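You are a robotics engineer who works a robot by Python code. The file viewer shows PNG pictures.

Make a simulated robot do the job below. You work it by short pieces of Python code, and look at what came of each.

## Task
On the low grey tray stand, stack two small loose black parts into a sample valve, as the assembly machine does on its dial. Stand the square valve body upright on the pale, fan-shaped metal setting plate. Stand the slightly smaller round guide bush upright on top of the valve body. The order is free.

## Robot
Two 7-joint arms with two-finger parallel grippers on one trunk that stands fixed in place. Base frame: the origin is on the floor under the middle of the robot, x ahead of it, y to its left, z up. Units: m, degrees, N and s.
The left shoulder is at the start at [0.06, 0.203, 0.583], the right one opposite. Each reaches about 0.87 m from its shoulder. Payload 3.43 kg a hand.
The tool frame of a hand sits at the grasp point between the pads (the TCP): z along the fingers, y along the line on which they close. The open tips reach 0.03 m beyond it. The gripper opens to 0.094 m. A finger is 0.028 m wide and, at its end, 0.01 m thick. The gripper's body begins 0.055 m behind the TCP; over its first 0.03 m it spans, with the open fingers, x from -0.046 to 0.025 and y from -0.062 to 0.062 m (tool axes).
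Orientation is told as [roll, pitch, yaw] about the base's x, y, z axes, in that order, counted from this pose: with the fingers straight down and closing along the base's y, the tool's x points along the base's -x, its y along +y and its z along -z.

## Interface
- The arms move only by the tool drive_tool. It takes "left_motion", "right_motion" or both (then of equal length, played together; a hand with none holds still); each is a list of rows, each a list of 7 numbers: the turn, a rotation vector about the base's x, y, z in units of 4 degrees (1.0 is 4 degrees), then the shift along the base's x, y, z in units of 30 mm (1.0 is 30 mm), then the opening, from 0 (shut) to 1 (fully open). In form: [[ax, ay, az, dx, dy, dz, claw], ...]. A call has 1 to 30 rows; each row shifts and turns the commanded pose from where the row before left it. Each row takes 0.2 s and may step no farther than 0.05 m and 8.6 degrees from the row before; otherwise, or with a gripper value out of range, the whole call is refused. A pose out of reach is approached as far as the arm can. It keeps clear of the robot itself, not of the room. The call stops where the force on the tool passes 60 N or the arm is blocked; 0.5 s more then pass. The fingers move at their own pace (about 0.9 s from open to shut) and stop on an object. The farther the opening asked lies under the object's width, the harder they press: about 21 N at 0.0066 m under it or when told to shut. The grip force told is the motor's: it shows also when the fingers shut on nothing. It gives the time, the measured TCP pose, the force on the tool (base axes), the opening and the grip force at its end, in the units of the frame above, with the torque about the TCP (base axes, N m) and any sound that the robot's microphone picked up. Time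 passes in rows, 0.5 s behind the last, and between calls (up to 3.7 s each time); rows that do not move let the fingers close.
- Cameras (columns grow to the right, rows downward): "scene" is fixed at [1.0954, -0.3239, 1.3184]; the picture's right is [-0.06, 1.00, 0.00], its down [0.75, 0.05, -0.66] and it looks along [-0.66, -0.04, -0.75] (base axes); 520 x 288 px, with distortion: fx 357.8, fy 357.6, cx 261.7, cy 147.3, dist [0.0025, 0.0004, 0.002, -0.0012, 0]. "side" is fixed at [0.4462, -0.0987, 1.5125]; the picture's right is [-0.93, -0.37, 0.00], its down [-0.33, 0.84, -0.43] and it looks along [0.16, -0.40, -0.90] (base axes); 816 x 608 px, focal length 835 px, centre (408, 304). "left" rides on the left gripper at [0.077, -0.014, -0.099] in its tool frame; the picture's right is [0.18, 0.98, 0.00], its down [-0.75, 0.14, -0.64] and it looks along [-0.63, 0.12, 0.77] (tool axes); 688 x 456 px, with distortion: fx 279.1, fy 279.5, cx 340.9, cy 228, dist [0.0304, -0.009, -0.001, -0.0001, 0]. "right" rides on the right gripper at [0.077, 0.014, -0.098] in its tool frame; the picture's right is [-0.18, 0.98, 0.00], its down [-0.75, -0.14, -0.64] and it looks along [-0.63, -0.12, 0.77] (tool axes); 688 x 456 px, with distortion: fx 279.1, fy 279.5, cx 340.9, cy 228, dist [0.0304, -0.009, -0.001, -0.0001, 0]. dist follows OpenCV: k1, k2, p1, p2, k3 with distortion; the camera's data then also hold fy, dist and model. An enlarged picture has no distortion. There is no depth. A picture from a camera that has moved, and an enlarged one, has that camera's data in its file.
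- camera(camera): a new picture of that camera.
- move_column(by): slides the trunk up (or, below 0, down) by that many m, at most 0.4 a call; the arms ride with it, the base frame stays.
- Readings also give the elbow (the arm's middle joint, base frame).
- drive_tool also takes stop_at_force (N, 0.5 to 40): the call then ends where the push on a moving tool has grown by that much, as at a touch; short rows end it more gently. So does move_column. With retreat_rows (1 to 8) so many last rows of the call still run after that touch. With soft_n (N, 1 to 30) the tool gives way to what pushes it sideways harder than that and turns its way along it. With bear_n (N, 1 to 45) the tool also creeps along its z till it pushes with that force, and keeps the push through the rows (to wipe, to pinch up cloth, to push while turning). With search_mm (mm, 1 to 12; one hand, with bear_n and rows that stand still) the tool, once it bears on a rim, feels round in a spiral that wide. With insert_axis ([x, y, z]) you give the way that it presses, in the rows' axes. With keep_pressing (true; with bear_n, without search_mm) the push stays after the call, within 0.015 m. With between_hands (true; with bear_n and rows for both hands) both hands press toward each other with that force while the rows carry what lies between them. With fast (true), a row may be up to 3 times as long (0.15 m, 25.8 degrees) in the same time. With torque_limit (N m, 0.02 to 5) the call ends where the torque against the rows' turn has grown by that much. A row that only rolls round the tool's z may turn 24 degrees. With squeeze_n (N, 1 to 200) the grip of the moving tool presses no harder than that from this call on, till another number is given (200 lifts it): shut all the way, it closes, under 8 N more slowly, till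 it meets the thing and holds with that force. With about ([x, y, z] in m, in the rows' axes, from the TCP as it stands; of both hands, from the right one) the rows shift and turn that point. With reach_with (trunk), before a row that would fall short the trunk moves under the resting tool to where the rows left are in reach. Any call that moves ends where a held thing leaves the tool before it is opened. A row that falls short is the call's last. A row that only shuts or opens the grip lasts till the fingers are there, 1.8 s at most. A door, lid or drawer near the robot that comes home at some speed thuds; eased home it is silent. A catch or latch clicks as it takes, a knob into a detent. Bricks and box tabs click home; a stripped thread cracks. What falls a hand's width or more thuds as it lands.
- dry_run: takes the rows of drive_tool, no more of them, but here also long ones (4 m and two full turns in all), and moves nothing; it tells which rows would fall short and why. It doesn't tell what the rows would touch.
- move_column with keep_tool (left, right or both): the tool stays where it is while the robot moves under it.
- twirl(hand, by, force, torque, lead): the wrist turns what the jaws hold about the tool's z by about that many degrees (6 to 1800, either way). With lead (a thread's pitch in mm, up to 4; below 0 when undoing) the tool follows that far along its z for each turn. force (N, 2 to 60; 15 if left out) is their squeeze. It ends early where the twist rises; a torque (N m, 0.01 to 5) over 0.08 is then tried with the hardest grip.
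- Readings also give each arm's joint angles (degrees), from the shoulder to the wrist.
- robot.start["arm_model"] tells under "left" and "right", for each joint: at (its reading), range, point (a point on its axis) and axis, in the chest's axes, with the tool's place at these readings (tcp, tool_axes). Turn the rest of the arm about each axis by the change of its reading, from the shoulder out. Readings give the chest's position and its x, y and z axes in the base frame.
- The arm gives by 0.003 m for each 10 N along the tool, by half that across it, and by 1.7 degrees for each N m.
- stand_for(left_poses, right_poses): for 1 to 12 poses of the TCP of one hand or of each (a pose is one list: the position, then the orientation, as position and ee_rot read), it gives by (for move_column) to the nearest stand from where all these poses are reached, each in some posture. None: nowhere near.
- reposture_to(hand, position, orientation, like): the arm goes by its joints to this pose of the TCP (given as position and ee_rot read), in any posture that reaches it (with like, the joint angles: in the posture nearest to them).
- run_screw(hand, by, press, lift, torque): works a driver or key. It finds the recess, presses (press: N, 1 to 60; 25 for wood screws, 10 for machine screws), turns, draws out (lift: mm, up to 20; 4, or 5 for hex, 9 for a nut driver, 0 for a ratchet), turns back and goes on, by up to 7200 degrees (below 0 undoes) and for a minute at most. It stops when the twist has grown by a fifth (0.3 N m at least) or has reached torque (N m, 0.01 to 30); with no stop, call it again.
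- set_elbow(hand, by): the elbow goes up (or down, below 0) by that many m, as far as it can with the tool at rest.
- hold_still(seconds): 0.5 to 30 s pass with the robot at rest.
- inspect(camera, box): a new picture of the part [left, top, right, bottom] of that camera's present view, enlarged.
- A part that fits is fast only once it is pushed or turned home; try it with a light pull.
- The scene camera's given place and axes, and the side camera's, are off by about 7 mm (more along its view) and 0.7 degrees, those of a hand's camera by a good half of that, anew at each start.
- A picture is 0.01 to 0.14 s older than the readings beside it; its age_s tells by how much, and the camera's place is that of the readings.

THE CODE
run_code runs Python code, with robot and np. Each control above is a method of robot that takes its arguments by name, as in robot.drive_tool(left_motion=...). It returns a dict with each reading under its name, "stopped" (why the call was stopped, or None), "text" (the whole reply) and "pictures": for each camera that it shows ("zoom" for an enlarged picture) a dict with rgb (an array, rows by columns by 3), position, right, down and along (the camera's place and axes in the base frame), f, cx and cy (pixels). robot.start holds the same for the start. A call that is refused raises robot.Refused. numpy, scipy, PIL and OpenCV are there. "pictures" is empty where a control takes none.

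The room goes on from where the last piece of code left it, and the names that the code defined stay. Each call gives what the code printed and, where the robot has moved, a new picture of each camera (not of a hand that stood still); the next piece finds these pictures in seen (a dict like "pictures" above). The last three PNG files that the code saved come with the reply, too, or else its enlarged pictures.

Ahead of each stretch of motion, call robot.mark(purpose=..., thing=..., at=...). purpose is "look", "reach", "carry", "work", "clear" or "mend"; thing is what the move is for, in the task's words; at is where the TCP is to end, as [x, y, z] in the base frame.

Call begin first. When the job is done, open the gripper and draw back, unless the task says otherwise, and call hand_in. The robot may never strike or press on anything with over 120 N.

Request:
begin()

```text
The code runs in /workdir/runs/start0.
clock: 0.0
left_position: [0.3054, -0.062, 0.864]
left_ee_rot: [0.1, 0.0, 0.0]
left_contact_force: [-0.1, -0.3, 0.6]
left_ft_torque: [0.03, -0.01, 0.02]
left_gripper_width: 0.094
left_grasp_force: 0.0
left_joint angles: [-60.3, 23.5, -1.4, 61.0, -10.5, 112.5, 56.4]
left_elbow: [0.1432, 0.166, 0.9183]
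right_position: [0.3339, -0.3936, 0.8207]
right_ee_rot: [0.2, 0.1, 0.0]
right_contact_force: [0.2, 0.5, 0.0]
right_ft_torque: [-0.02, 0.02, 0.05]
right_gripper_width: 0.094
right_grasp_force: 0.1
right_joint angles: [13.2, -8.4, 6.2, 79.5, -19.7, 105.4, -12.9]
right_elbow: [0.0479, -0.3127, 0.9103]
trunk travel left (down, up): [-0.138, 0.112]
chest position: [0.0009, -0.0005, 0.5823]
chest axes: [[1.0, 0.0, -0.0014], [0.0, 1.0, 0.0012], [0.0014, -0.0012, 1.0]]
at 0 s; pictures: scene, right, left, side
```

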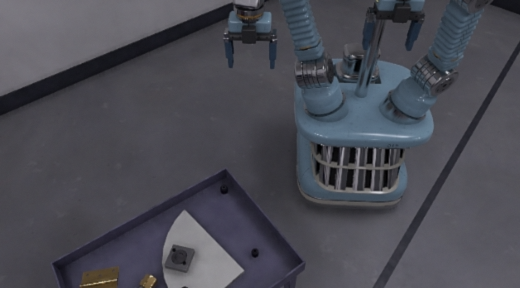

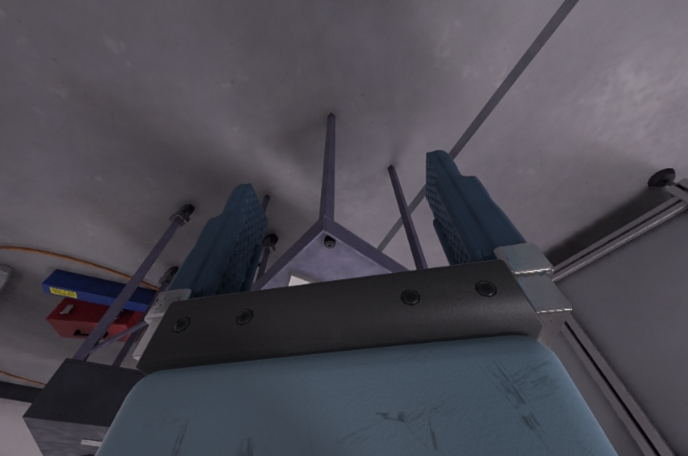

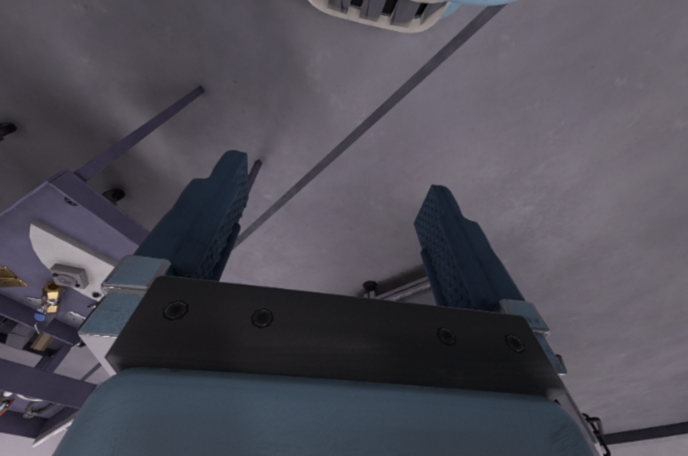

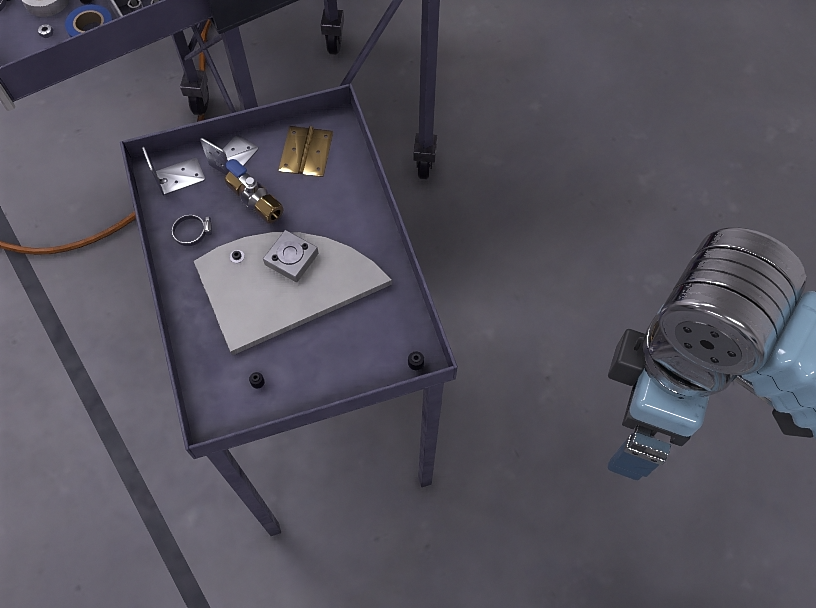

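```python
from PIL import Image
import cv2
S=robot.start
print(S.keys())
print({k:(v if k!='rgb' else v.shape) for k,v in S['pictures']['side'].items()})
def zoom(cam,box,name):
    r=robot.inspect(camera=cam,box=box)
    p=r['pictures']['zoom']
    Image.fromarray(p['rgb']).save(name)
    print({k:(v if k!='rgb' else v.shape) for k,v in p.items()})
    return p
z1=zoom('side',[220,345,300,415],'a.png')
z2=zoom('side',[376,325,456,395],'b.png')
z3=zoom('side',[180,200,410,370],'c.png')
```

```text
dict_keys(['stopped', 'text', 'clock', 'left_position', 'left_ee_rot', 'left_contact_force', 'left_ft_torque', 'left_gripper_width', 'left_grasp_force', 'left_joint angles', 'left_elbow', 'right_position', 'right_ee_rot', 'right_contact_force', 'right_ft_torque', 'right_gripper_width', 'right_grasp_force', 'right_joint angles', 'right_elbow', 'trunk travel left (down, up)', 'chest position', 'chest axes', 'pictures', 'arm_model'])
{'position': array([ 0.4462, -0.0987,  1.5125]), 'right': array([-0.9302, -0.3671,  0.    ]), 'down': array([-0.3319,  0.8409, -0.4275]), 'along': array([ 0.1569, -0.3976, -0.904 ]), 'f': 835.2, 'cx': 408.0, 'cy': 304.0, 'age_s': 0.081, 'rgb': (608, 816, 3)}
{'position': array([ 0.4462, -0.0987,  1.5125]), 'right': array([-0.9302, -0.3671,  0.    ]), 'down': array([-0.3319,  0.8409, -0.4275]), 'along': array([ 0.1569, -0.3976, -0.904 ]), 'f': 7254.6, 'cx': 1693.5, 'cy': -356.1, 'age_s': 0.081, 'rgb': (608, 816, 3)}
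{'position': array([ 0.4462, -0.0987,  1.5125]), 'right': array([-0.9302, -0.3671,  0.    ]), 'down': array([-0.3319,  0.8409, -0.4275]), 'along': array([ 0.1569, -0.3976, -0.904 ]), 'f': 7254.6, 'cx': 338.5, 'cy': -182.4, 'age_s': 0.081, 'rgb': (608, 816, 3)}
{'position': array([ 0.4462, -0.0987,  1.5125]), 'right': array([-0.9302, -0.3671,  0.    ]), 'down': array([-0.3319,  0.8409, -0.4275]), 'along': array([ 0.1569, -0.3976, -0.904 ]), 'f': 2963.3, 'cx': 808.9, 'cy': 371.4, 'age_s': 0.081, 'rgb': (608, 816, 3)}
at 0 s; pictures: a.png, b.png, c.png
```

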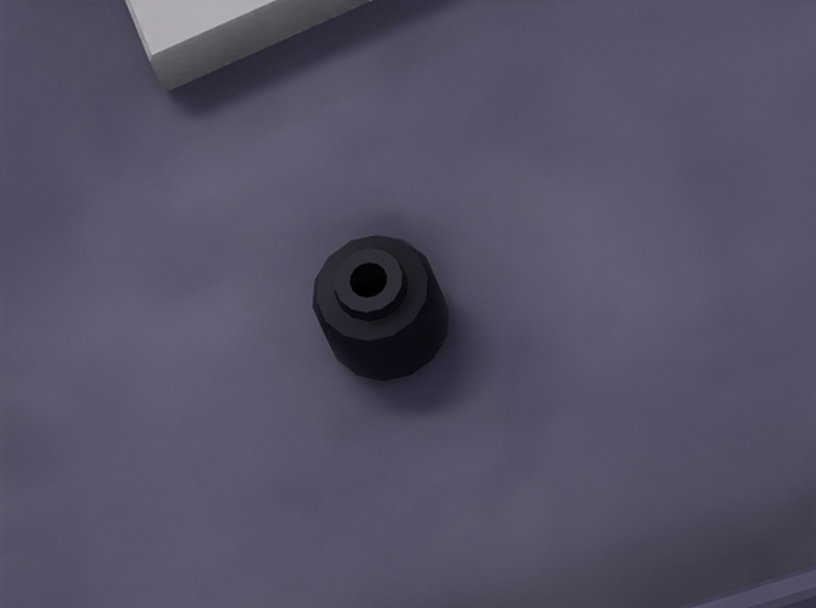

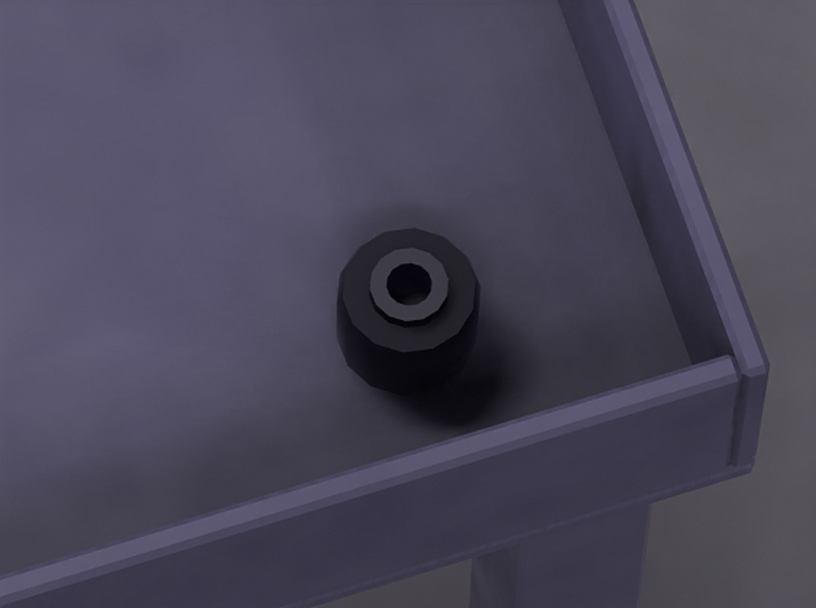

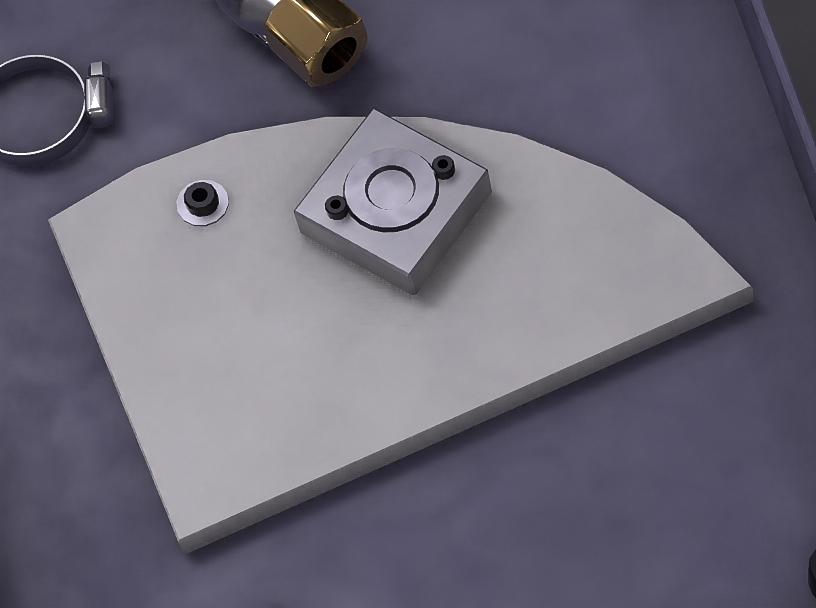

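```python
def zoomb(cam,box,name,gamma=0.5):
    r=robot.inspect(camera=cam,box=box)
    p=r['pictures']['zoom']
    im=(255*(p['rgb']/255.)**gamma).astype(np.uint8)
    Image.fromarray(im).save(name)
    print({k:(v if k!='rgb' else v.shape) for k,v in p.items()})
    return p
s1=zoomb('scene',[205,175,245,202],'a.png')
s2=zoomb('scene',[235,240,275,267],'b.png')
s3=zoomb('scene',[130,160,320,288],'c.png',0.7)
```

```text
{'position': array([ 1.0954, -0.3239,  1.3184]), 'right': array([-0.0614,  0.9981,  0.    ]), 'down': array([ 0.7465,  0.0459, -0.6638]), 'along': array([-0.6625, -0.0408, -0.7479]), 'f': 3829.2, 'cx': 652.1, 'cy': -296.0, 'age_s': 0.095, 'rgb': (289, 520, 3)}
{'position': array([ 1.0954, -0.3239,  1.3184]), 'right': array([-0.0614,  0.9981,  0.    ]), 'down': array([ 0.7465,  0.0459, -0.6638]), 'along': array([-0.6625, -0.0408, -0.7479]), 'f': 3841.0, 'cx': 331.5, 'cy': -993.9, 'age_s': 0.095, 'rgb': (289, 520, 3)}
{'position': array([ 1.0954, -0.3239,  1.3184]), 'right': array([-0.0614,  0.9981,  0.    ]), 'down': array([ 0.7465,  0.0459, -0.6638]), 'along': array([-0.6625, -0.0408, -0.7479]), 'f': 808.5, 'cx': 342.6, 'cy': -28.5, 'age_s': 0.095, 'rgb': (289, 520, 3)}
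at 0 s; pictures: a.png, b.png, c.png
```

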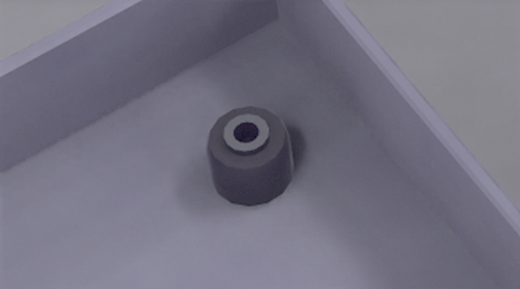

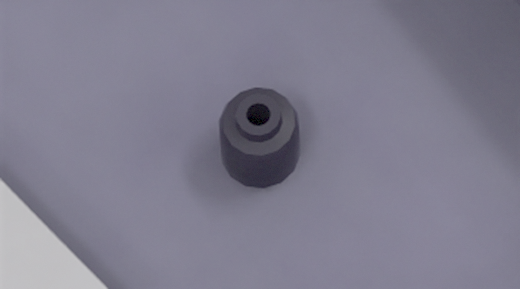

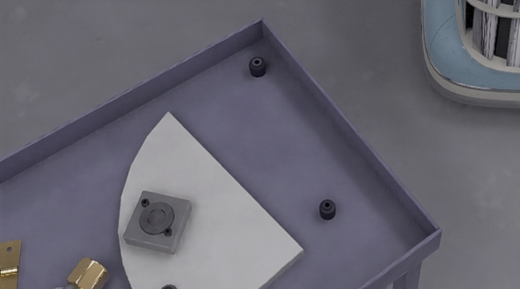

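```python
q1=zoomb('side',[115,80,375,275],'a.png',0.7)
q2=zoomb('side',[396,345,436,375],'b.png',0.4)
q3=zoomb('side',[236,365,276,395],'c.png',0.4)
```

```text
{'position': array([ 0.4462, -0.0987,  1.5125]), 'right': array([-0.9302, -0.3671,  0.    ]), 'down': array([-0.3319,  0.8409, -0.4275]), 'along': array([ 0.1569, -0.3976, -0.904 ]), 'f': 2604.2, 'cx': 916.2, 'cy': 698.4, 'age_s': 0.081, 'rgb': (608, 816, 3)}
{'position': array([ 0.4462, -0.0987,  1.5125]), 'right': array([-0.9302, -0.3671,  0.    ]), 'down': array([-0.3319,  0.8409, -0.4275]), 'along': array([ 0.1569, -0.3976, -0.904 ]), 'f': 13363.7, 'cx': 280.0, 'cy': -592.0, 'age_s': 0.081, 'rgb': (608, 816, 3)}
{'position': array([ 0.4462, -0.0987,  1.5125]), 'right': array([-0.9302, -0.3671,  0.    ]), 'down': array([-0.3319,  0.8409, -0.4275]), 'along': array([ 0.1569, -0.3976, -0.904 ]), 'f': 13363.7, 'cx': 2840.0, 'cy': -912.0, 'age_s': 0.081, 'rgb': (608, 816, 3)}
at 0 s; pictures: a.png, b.png, c.png
```

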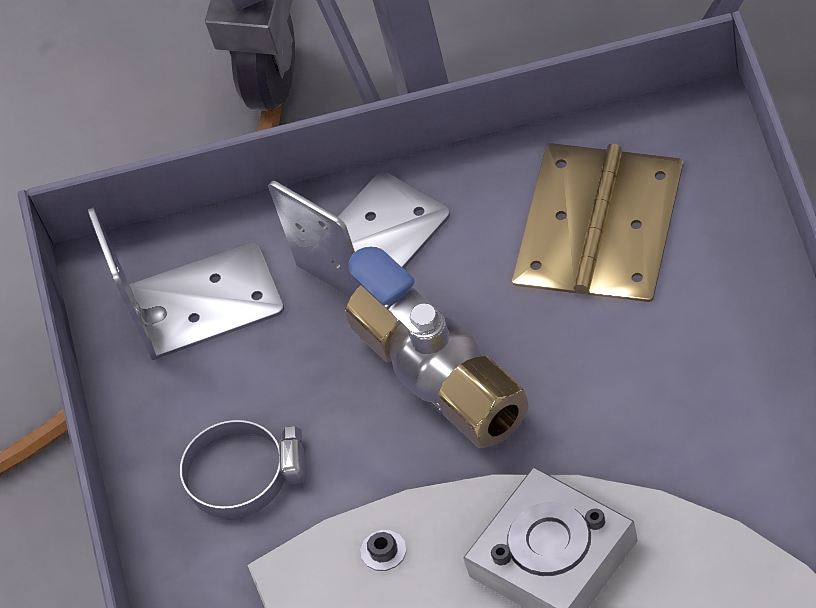

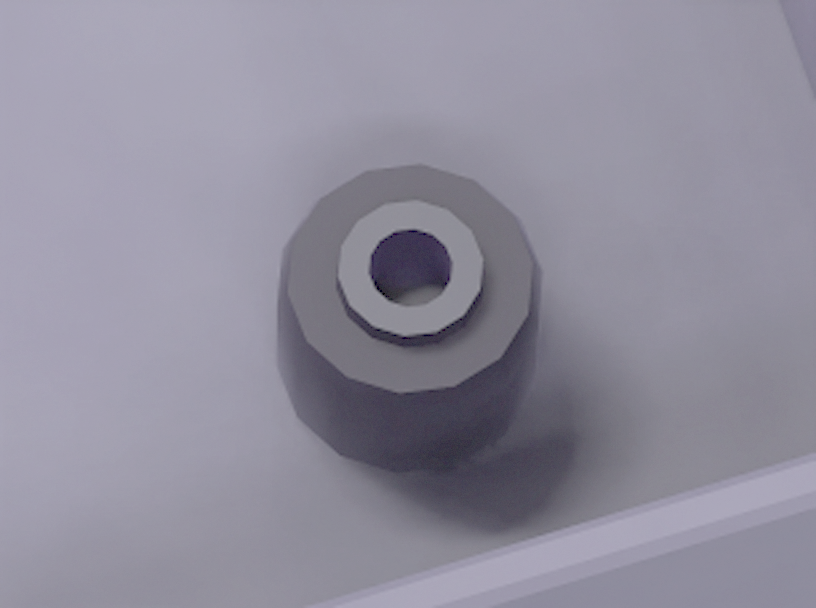

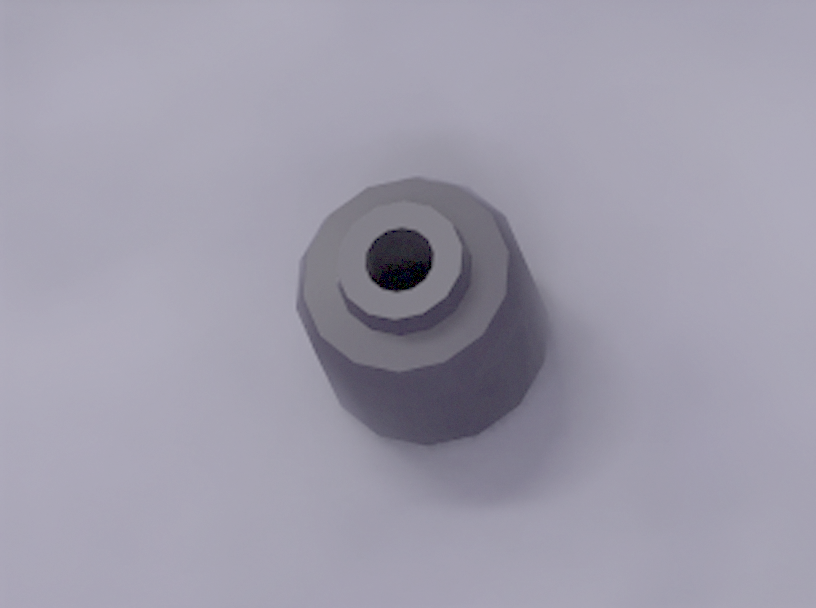

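```python
def ray(p,u,v):
    if 'dist' in p and p.get('dist') is not None:
        K=np.array([[p['f'],0,p['cx']],[0,p.get('fy',p['f']),p['cy']],[0,0,1]])
        x,y=cv2.undistortPoints(np.array([[[u,v]]],float),K,np.array(p['dist'],float))[0,0]
    else:
        x=(u-p['cx'])/p['f']; y=(v-p['cy'])/p['f']
    d=np.array(p['along'])+x*np.array(p['right'])+y*np.array(p['down'])
    return np.array(p['position']),d/np.linalg.norm(d)
def tri(*rs):
    A=np.zeros((3,3));b=np.zeros(3)
    for o,d in rs:
        M=np.eye(3)-np.outer(d,d);A+=M;b+=M@o
    X=np.linalg.solve(A,b)
    return X,[round(float(np.linalg.norm(np.cross(X-o,d))),4) for o,d in rs]
def onz(p,u,v,z):
    o,d=ray(p,u,v);return o+d*(z-o[2])/d[2]
def proj(p,X):
    d=np.array(X)-p['position'];x=d@p['right']/(d@p['along']);y=d@p['down']/(d@p['along'])
    if p.get('dist') is not None:
        k1,k2,p1,p2,k3=p['dist'];r2=x*x+y*y;s=1+k1*r2+k2*r2*r2+k3*r2**3
        x,y=x*s+2*p1*x*y+p2*(r2+2*x*x),y*s+p1*(r2+2*y*y)+2*p2*x*y
    return np.array([p['cx']+p['f']*x,p['cy']+p.get('fy',p['f'])*y])
np.set_printoptions(precision=4,suppress=True)
print('body top',tri(ray(q2,411,268),ray(s1,246,132)))
print('bush top',tri(ray(q3,400,260),ray(s2,258.5,114)))
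side=S['pictures']['side'];scene=S['pictures']['scene']
print('plate corner near',tri(ray(z3,179,540),ray(s3,303,250)))
print('plate corner right',tri(ray(z3,752,287),ray(s3,168,112)))
print('rim corner R',tri(ray(z2,755,365),ray(s3,262,19)))
print('rim corner L',tri(ray(side,189,449),ray(s3,440,230)))
print('nest centre',tri(ray(z3,390,187),ray(s3,156.5,217)))
print('nest corners',tri(ray(z3,411,274),ray(s3,191,200)),tri(ray(z3,488,170),ray(s3,142,191)),tri(ray(z3,374,109),ray(s3,123,236)))
```

```text
body top (array([ 0.574 , -0.4516,  0.5689]), [0.0013, 0.0013])
bush top (array([ 0.7426, -0.358 ,  0.573 ]), [0.003, 0.003])
plate corner near (array([ 0.7872, -0.378 ,  0.5681]), [0.0028, 0.0028])
plate corner right (array([ 0.6419, -0.5401,  0.5644]), [0.0007, 0.0007])
rim corner R (array([ 0.5239, -0.4517,  0.5838]), [0.0006, 0.0006])
rim corner L (array([ 0.7691, -0.2489,  0.5891]), [0.0037, 0.0037])
nest centre (array([ 0.7716, -0.5197,  0.5882]), [0.0016, 0.0016])
nest corners (array([ 0.751 , -0.4914,  0.5854]), [0.001, 0.001]) (array([ 0.7437, -0.5411,  0.5831]), [0.0014, 0.0014]) (array([ 0.7913, -0.5475,  0.5863]), [0.0015, 0.0015])
at 0 s; pictures: none, as the robot has not moved
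```

```python
import json
print(S['arm_model']['right'])
for nm,uv in dict(a=(179,540),b=(752,287),c=(49,219),d=(330,117),e=(608,170),t1=(330,380),t2=(480,340),t3=(560,290)).items(): print(nm,onz(z3,*uv,0.566))
for yaw in (-50,-20,0,40,130):
  for pos in ([0.574,-0.452,0.587],[0.743,-0.358,0.587],[0.74,-0.45,0.6],[0.74,-0.45,0.66],[0.70,-0.51,0.62]):
    r=robot.stand_for(right_poses=[pos+[0,0,yaw]])
    print(yaw,pos,r['text'][:150].replace('\n',' | '))
g=zoomb('scene',[205,0,300,80],'a.png',0.7)
g2=zoomb('side',[580,310,740,490],'b.png',0.7)
g3=zoomb('right',[280,200,390,290],'c.png',0.7)
```

```text
{'at': [13.19, -8.41, 6.16, 79.5, -19.74, 105.36, -12.94], 'range': [[-129.0, 129.0], [-84.0, 118.0], [-147.0, 147.0], [2.0, 147.0], [-164.0, 164.0], [-115.0, 115.0], [-172.0, 172.0]], 'point': [[0.0594, -0.1468, -0.1507], [0.0592, -0.2021, 0.0014], [0.0444, -0.2337, 0.0983], [0.0457, -0.3133, 0.3278], [0.1293, -0.3451, 0.388], [0.3316, -0.3915, 0.4455], [0.3318, -0.3916, 0.3755]], 'axis': [[0.0013, 0.3418, -0.9398], [0.2277, 0.915, 0.3331], [-0.1437, -0.3067, 0.9409], [0.123, 0.9378, 0.3245], [0.9393, -0.2156, 0.2668], [0.2239, 0.9746, -0.001], [0.0018, -0.0014, -1.0]], 'slides': [False, False, False, False, False, False, False], 'tcp': [0.332, -0.3918, 0.2405], 'tool_axes': [[-1.0, 0.0, -0.0018], [0.0001, 1.0, -0.0014], [0.0018, -0.0014, -1.0]]}
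a [ 0.7885 -0.3757  0.566 ]
b [ 0.6417 -0.5386  0.566 ]
c [ 0.8889 -0.4708  0.566 ]
d [ 0.8126 -0.5466  0.566 ]
e [ 0.7086 -0.5637  0.566 ]
t1 [ 0.7664 -0.4498  0.566 ]
t2 [ 0.7236 -0.4836  0.566 ]
t3 [ 0.7052 -0.5123  0.566 ]
-50 [0.574, -0.452, 0.587] by: 0.1
-50 [0.743, -0.358, 0.587] by: None
-50 [0.74, -0.45, 0.6] by: None
-50 [0.74, -0.45, 0.66] by: None
-50 [0.7, -0.51, 0.62] by: None
-20 [0.574, -0.452, 0.587] by: 0.1
-20 [0.743, -0.358, 0.587] by: None
-20 [0.74, -0.45, 0.6] by: None
-20 [0.74, -0.45, 0.66] by: None
-20 [0.7, -0.51, 0.62] by: None
0 [0.574, -0.452, 0.587] by: 0.1
0 [0.743, -0.358, 0.587] by: None
0 [0.74, -0.45, 0.6] by: None
0 [0.74, -0.45, 0.66] by: None
0 [0.7, -0.51, 0.62] by: None
40 [0.574, -0.452, 0.587] by: 0.1
40 [0.743, -0.358, 0.587] by: None
40 [0.74, -0.45, 0.6] by: None
40 [0.74, -0.45, 0.66] by: None
40 [0.7, -0.51, 0.62] by: None
130 [0.574, -0.452, 0.587] by: 0.1
130 [0.743, -0.358, 0.587] by: None
130 [0.74, -0.45, 0.6] by: None
130 [0.74, -0.45, 0.66] by: None
130 [0.7, -0.51, 0.62] by: None
{'position': array([ 1.0954, -0.3239,  1.3184]), 'right': array([-0.0614,  0.9981,  0.    ]), 'down': array([ 0.7465,  0.0459, -0.6638]), 'along': array([-0.6625, -0.0408, -0.7479]), 'f': 1286.9, 'cx': 292.8, 'cy': 531.2, 'age_s': 0.095, 'rgb': (289, 520, 3)}
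{'position': array([ 0.4462, -0.0987,  1.5125]), 'right': array([-0.9302, -0.3671,  0.    ]), 'down': array([-0.3319,  0.8409, -0.4275]), 'along': array([ 0.1569, -0.3976, -0.904 ]), 'f': 2821.2, 'cx': -443.2, 'cy': -20.3, 'age_s': 0.081, 'rgb': (608, 816, 3)}
{'position': array([ 0.2568, -0.3803,  0.9188]), 'right': array([0.1847, 0.9828, 0.0004]), 'down': array([ 0.7542, -0.1419,  0.6411]), 'along': array([ 0.6302, -0.1181, -0.7674]), 'f': 1406.0, 'cx': 373.6, 'cy': 140.5, 'age_s': 0.022, 'rgb': (452, 688, 3)}
at 0 s; pictures: scene, side, a.png, b.png, c.png
```

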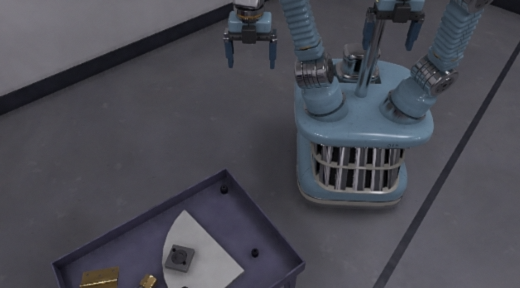

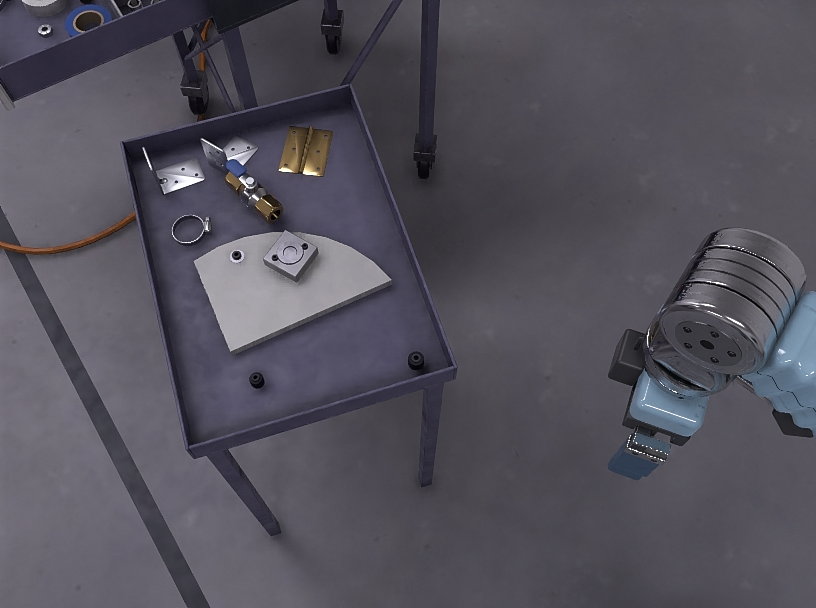

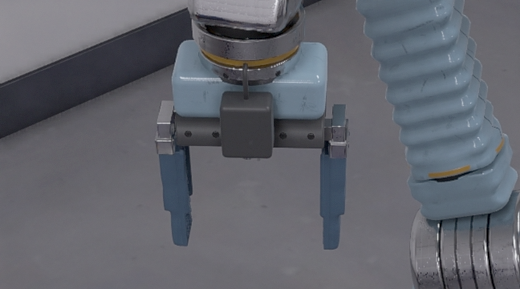

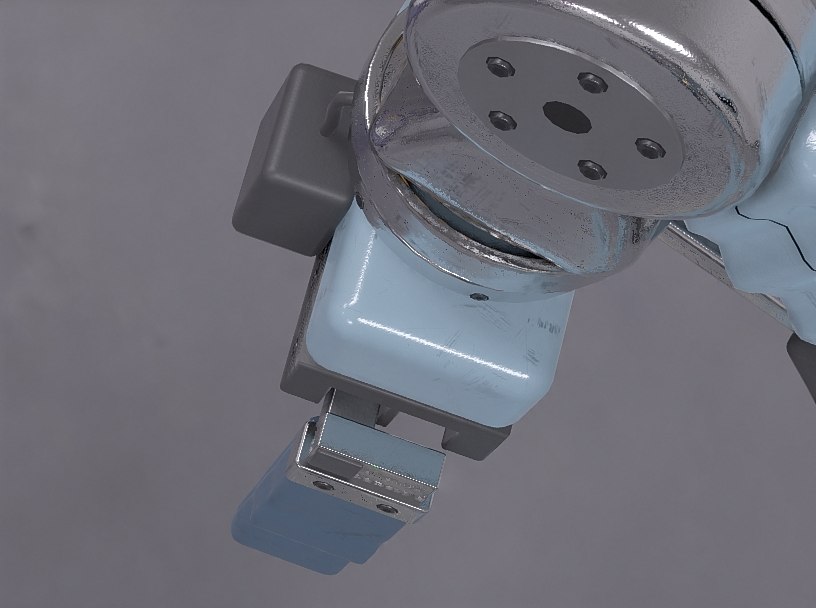

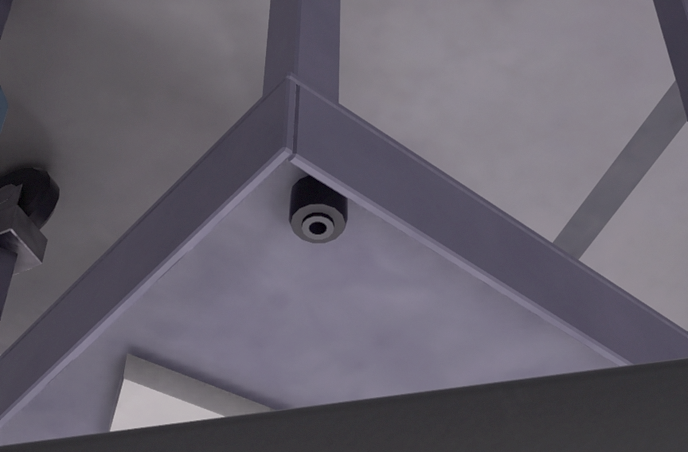

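```python
for lean in (18,22,25,28,32):
    P=[[0.566,-0.443,0.59,0,-lean,-50],[0.566,-0.443,0.66,0,-lean,-50],[0.735,-0.356,0.59,0,-lean,-15],[0.735,-0.356,0.65,0,-lean,-15],[0.695,-0.508,0.6,0,-lean,-25],[0.695,-0.508,0.66,0,-lean,-25]]
    print(lean,[robot.stand_for(right_poses=[p])['by'] for p in P],robot.stand_for(right_poses=P)['by'])
print('body top 3 views',tri(ray(q2,411,268),ray(s1,246,132),ray(g3,317.5,227.5)))
print('rim corner',tri(ray(z2,755,365),ray(s3,262,19),ray(g3,289,151)))
l1=zoomb('left',[0,160,150,320],'a.png',0.7)
r1=zoomb('right',[130,130,580,340],'b.png',0.6)
```

```text
18 [0.1, 0.1, None, None, None, None] None
22 [0.0, 0.1, 0.1, None, None, None] None
25 [0.0, 0.1, 0.1, 0.1, 0.1, None] None
28 [0.0, 0.1, 0.1, 0.1, 0.1, 0.1] 0.1
32 [0.0, 0.0, 0.1, 0.1, 0.1, 0.1] 0.1
body top 3 views (array([ 0.5747, -0.454 ,  0.5709]), [0.0042, 0.0014, 0.0056])
rim corner (array([ 0.5255, -0.4531,  0.5876]), [0.0036, 0.0015, 0.0048])
{'position': array([ 0.2304, -0.0751,  0.9633]), 'right': array([-0.1842,  0.9829, -0.0001]), 'down': array([0.7538, 0.1413, 0.6417]), 'along': array([ 0.6308,  0.1182, -0.767 ]), 'f': 801.2, 'cx': 988.7, 'cy': 191.7, 'age_s': 0.041, 'rgb': (452, 688, 3)}
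{'position': array([ 0.2568, -0.3803,  0.9188]), 'right': array([0.1847, 0.9828, 0.0004]), 'down': array([ 0.7542, -0.1419,  0.6411]), 'along': array([ 0.6302, -0.1181, -0.7674]), 'f': 433.4, 'cx': 322.7, 'cy': 215.1, 'age_s': 0.022, 'rgb': (452, 688, 3)}
at 0 s; pictures: scene, side, a.png, b.png
```

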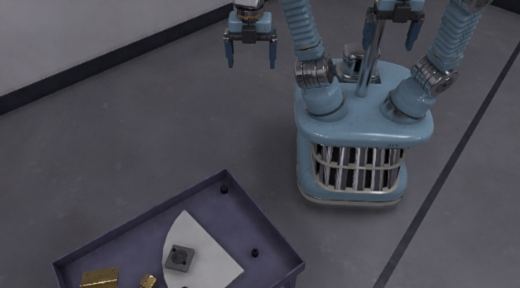

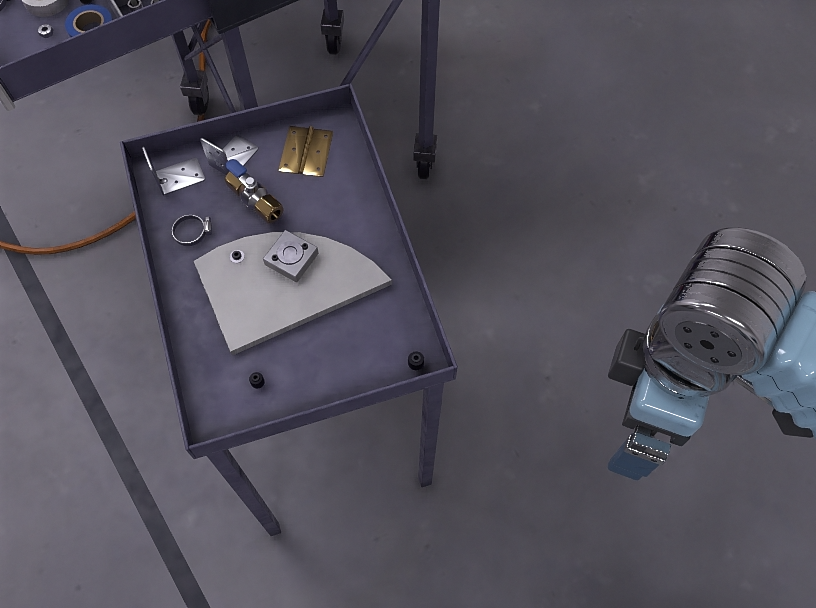

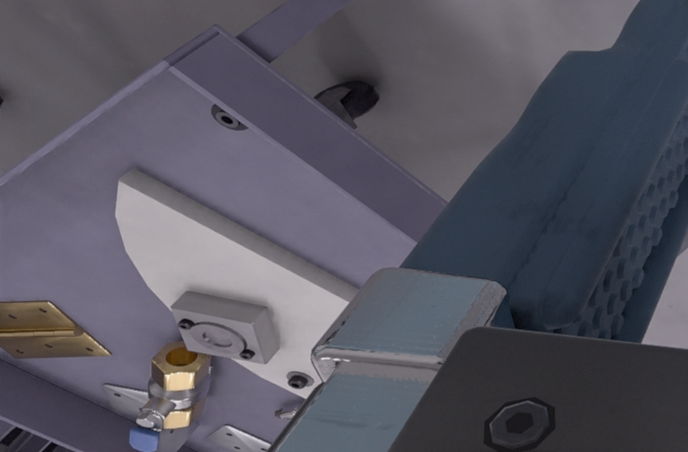

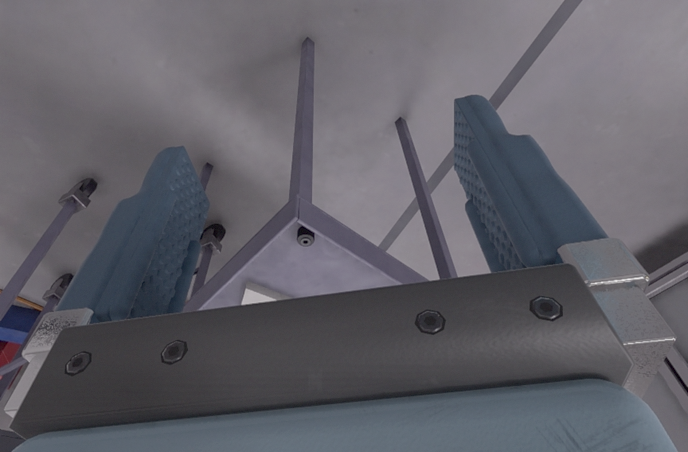

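```python
f1=zoomb('right',[390,140,570,280],'a.png',0.6)
f2=zoomb('right',[140,170,320,310],'b.png',0.6)
from scipy.spatial.transform import Rotation as Rot
R0=np.diag([-1.,1,-1])
def RR(e): return Rot.from_euler('xyz',e,degrees=True).as_matrix()@R0
Rs=RR(S['right_ee_rot']);ps=np.array(S['right_position'])
def overlay(p,pos,R,w,name,gamma=0.6,extra=[]):
    im=(255*(p['rgb']/255.)**gamma).astype(np.uint8).copy()
    for s in (-1,1):
        pts=[proj(p,pos+R@np.array([x,s*w/2,z])) for x,z in [(0.014,-0.03),(0.014,0.03),(-0.014,0.03),(-0.014,-0.03)]]
        cv2.polylines(im,[np.round(np.array(pts)*16).astype(np.int32)],False,(255,255,0),1,cv2.LINE_AA,4)
    for L in extra:
        pts=[proj(p,X) for X in L]
        cv2.polylines(im,[np.round(np.array(pts)*16).astype(np.int32)],False,(0,255,0),1,cv2.LINE_AA,4)
    Image.fromarray(im).save(name)
overlay(f1,ps,Rs,0.094,'a.png');overlay(f2,ps,Rs,0.094,'b.png');overlay(g2,ps,Rs,0.114,'c.png')
```

```text
{'position': array([ 0.2568, -0.3803,  0.9188]), 'right': array([0.1847, 0.9828, 0.0004]), 'down': array([ 0.7542, -0.1419,  0.6411]), 'along': array([ 0.6302, -0.1181, -0.7674]), 'f': 906.3, 'cx': -101.5, 'cy': 283.9, 'age_s': 0.022, 'rgb': (452, 688, 3)}
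{'position': array([ 0.2568, -0.3803,  0.9188]), 'right': array([0.1847, 0.9828, 0.0004]), 'down': array([ 0.7542, -0.1419,  0.6411]), 'along': array([ 0.6302, -0.1181, -0.7674]), 'f': 904.7, 'cx': 699.0, 'cy': 187.3, 'age_s': 0.022, 'rgb': (452, 688, 3)}
at 0 s; pictures: a.png, b.png, c.png
```

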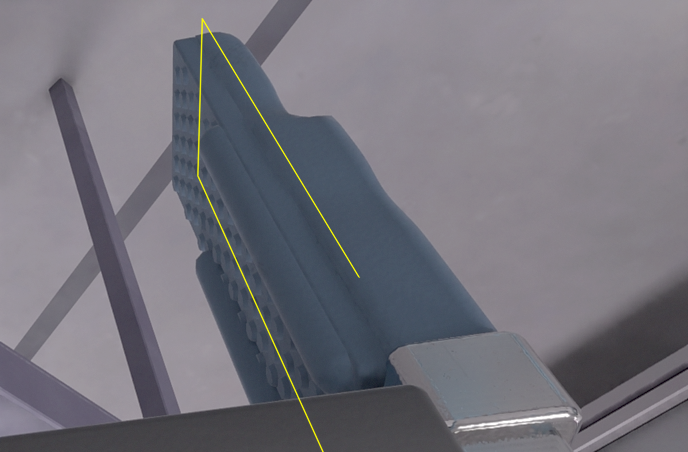

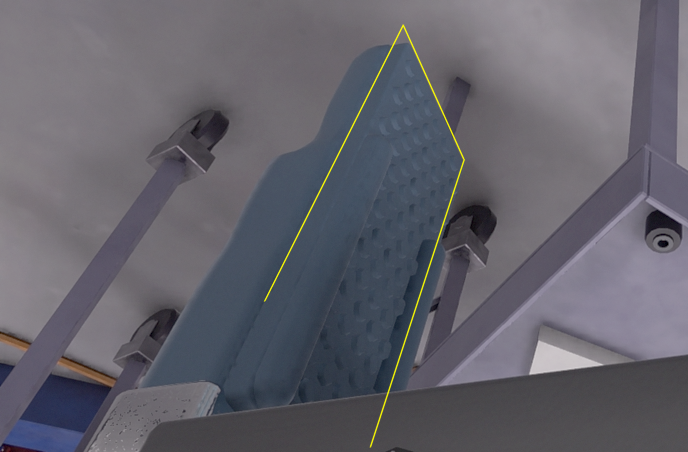

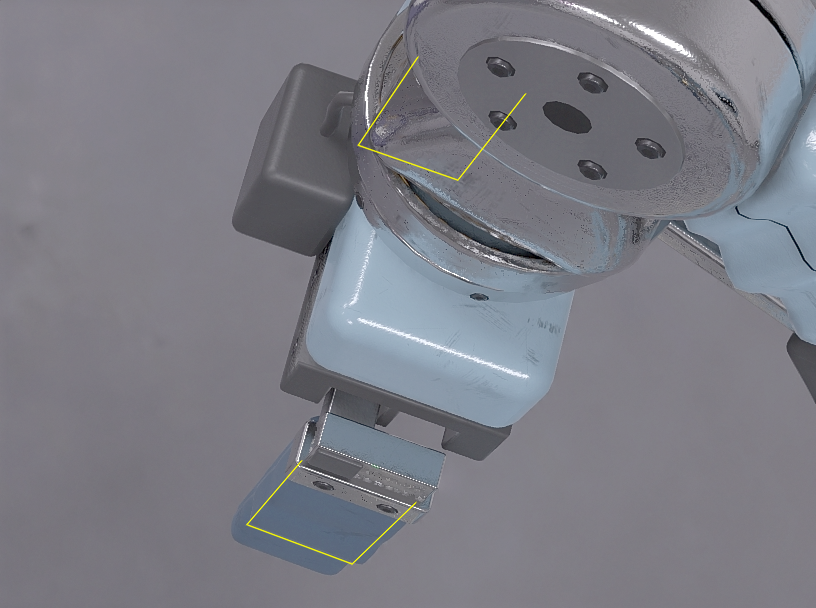

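```python
last=S
LEAN=28
def fwd(yaw): return np.array([np.cos(np.radians(yaw)),np.sin(np.radians(yaw)),0])
def lat(yaw): return np.array([-np.sin(np.radians(yaw)),np.cos(np.radians(yaw)),0])
UP=np.array([0,0,1.])
def pose(r=None):
    r=r or last
    return np.array(r['right_position']),RR(r['right_ee_rot'])
def mkrows(p1,e1,w0,w1,n,ctrl=[],ease=True,p0=None,Ra=None):
    from math import comb
    if p0 is None: p0,Ra=pose()
    rv=Rot.from_matrix(RR(e1)@Ra.T).as_rotvec(degrees=True) if e1 is not None else np.zeros(3)
    C=[p0]+[np.array(c) for c in ctrl]+[np.array(p1)];m=len(C)-1
    t=np.linspace(0,1,n+1); s=(0.5-0.5*np.cos(np.pi*t))*0.7+0.3*t if ease else t
    P=np.array([sum(comb(m,k)*(1-u)**(m-k)*u**k*C[k] for k in range(m+1)) for u in s])
    rows=[]
    for i in range(n):
        rows.append([float(v) for v in list(rv*(s[i+1]-s[i])/4)+list((P[i+1]-P[i])/0.03)+[(w0+(w1-w0)*s[i+1])/0.094]])
    for r in rows: r[6]=min(1,max(0,r[6]))
    return rows
def show(r):
    for k in ['stopped','clock','right_position','right_ee_rot','right_contact_force','right_ft_torque','right_gripper_width','right_grasp_force','right_joint angles','chest position']: print(k,r.get(k))
body=np.array([0.5747,-0.454,0.555])
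YB=-50
pre=body-0.008*fwd(YB)+UP*(0.035+0.075)
robot.mark(purpose='reach',thing='valve body',at=[float(v) for v in pre])
last=robot.move_column(by=0.105,keep_tool='right');show(last)
p0,_=pose()
rows=mkrows(pre,[0,-LEAN,YB],0.094,0.036,13,ctrl=[pre+UP*0.08+0.3*(p0-pre)*[1,1,0]])
print(robot.dry_run(right_motion=rows)['text'])
```

```text
stopped None
clock 2.2
right_position [0.334, -0.3931, 0.8192]
right_ee_rot [0.2, 0.1, 0.0]
right_contact_force [0.0, -0.5, 0.3]
right_ft_torque [0.02, 0.0, 0.01]
right_gripper_width 0.094
right_grasp_force 0.1
right_joint angles [15.2, -12.2, 1.8, 101.6, -19.1, 86.0, -12.8]
chest position [0.0013, -0.001, 0.6869]
every row is in reach
at 2 s; pictures: scene, left, side
```

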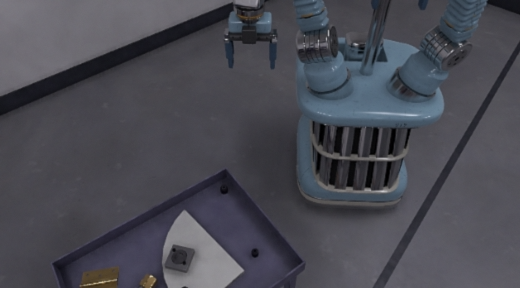

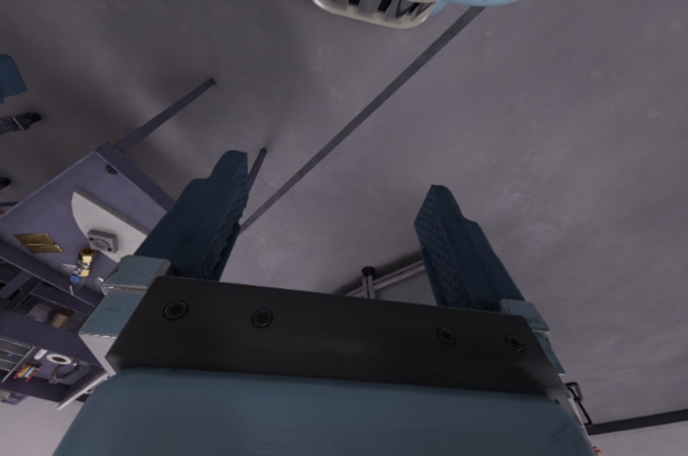

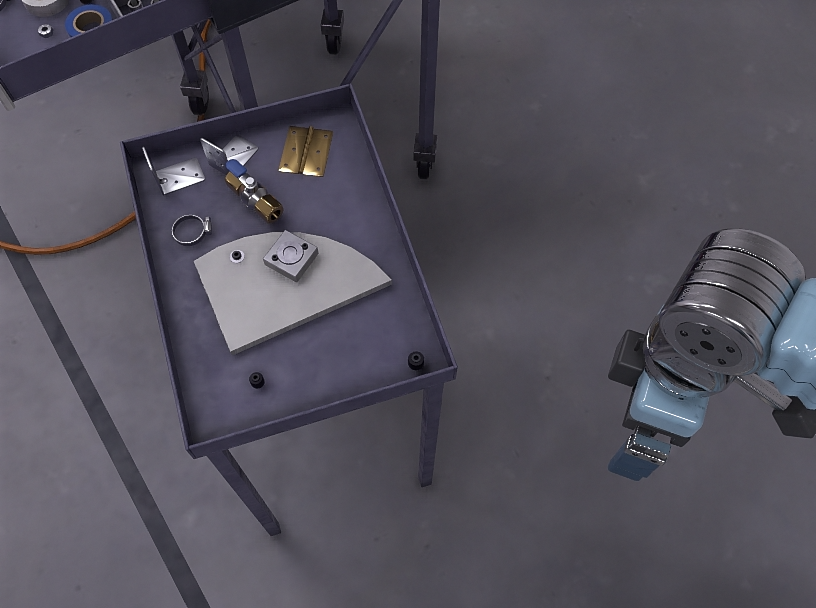

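```python
last=robot.drive_tool(right_motion=rows);show(last)
A=last; print(pre)
pA=robot.camera(camera='right')['pictures']['right']
print(proj(pA,body+UP*0.016))
```

```text
stopped None
clock 6.2
right_position [0.5708, -0.4475, 0.6674]
right_ee_rot [-0.1, -28.2, -50.0]
right_contact_force [0.5, -0.8, 0.1]
right_ft_torque [0.01, -0.01, -0.01]
right_gripper_width 0.0346
right_grasp_force 0.1
right_joint angles [8.8, 20.6, -5.5, 93.7, -48.1, 45.1, 62.1]
chest position [0.0018, -0.0011, 0.687]
[ 0.5696 -0.4479  0.665 ]
[328.9491  75.9857]
at 6 s; pictures: scene, right, side
```

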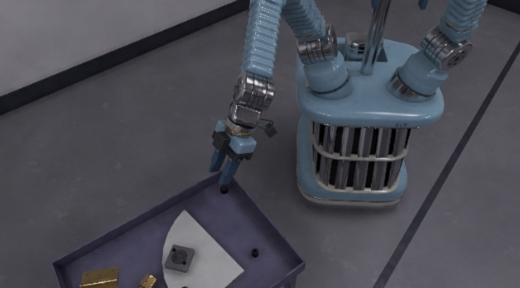

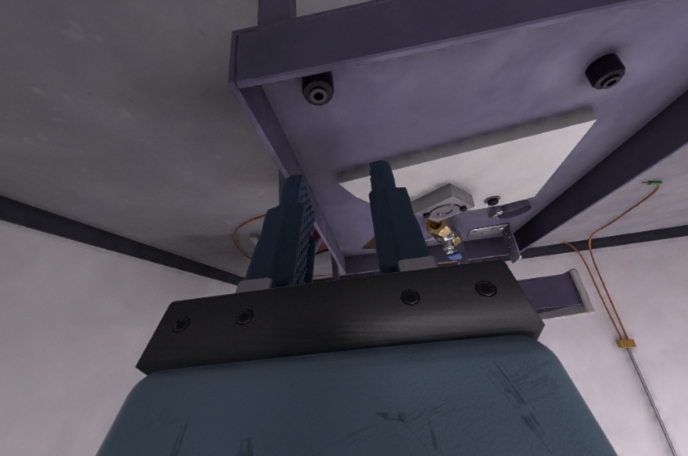

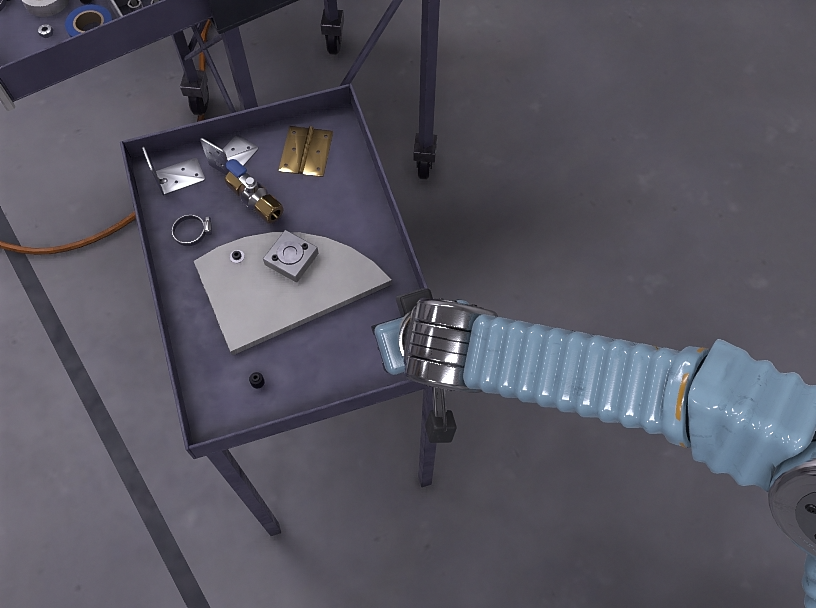

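```python
def Z(cam,box,name=None,gamma=0.6):
    p=robot.inspect(camera=cam,box=box)['pictures']['zoom']
    if name: Image.fromarray((255*(p['rgb']/255.)**gamma).astype(np.uint8)).save(name)
    return p
A1=Z('right',[220,25,360,117],'a.png')
A2=Z('right',[520,45,640,135],'b.png')
A3=Z('right',[275,145,415,237],'c.png')
A4=Z('right',[405,170,515,242])
A5=Z('scene',[195,140,275,200])
```

```text
at 6 s; pictures: a.png, b.png, c.png
```

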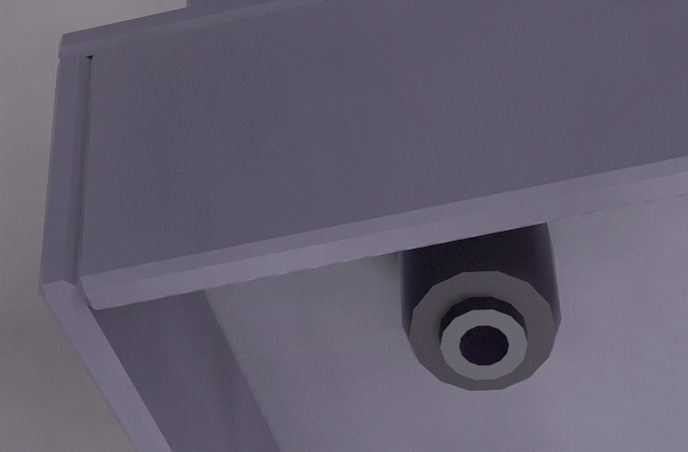

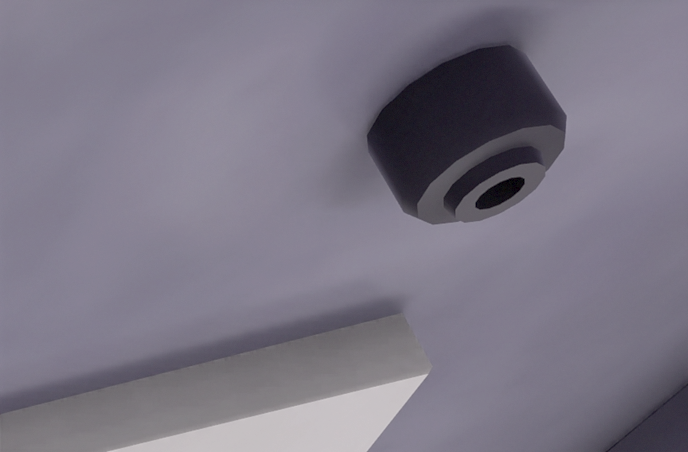

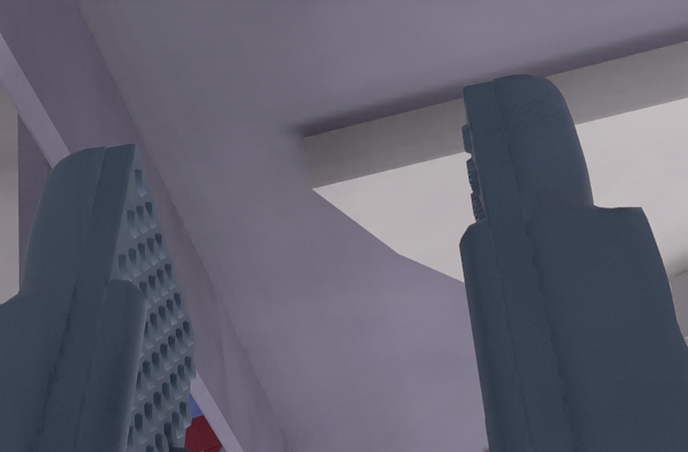

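```python
def sv(p,name,gamma=0.6,s=1):
    im=Image.fromarray((255*(p['rgb']/255.)**gamma).astype(np.uint8))
    if s!=1: im=im.resize((im.width*s,im.height*s),Image.BICUBIC)
    im.save(name)
sv(A4,'a.png');sv(A5,'b.png',s=2)
A6=Z('scene',[150,205,255,288]);sv(A6,'c.png',0.8,s=2)
```

```text
at 6 s; pictures: a.png, b.png, c.png
```

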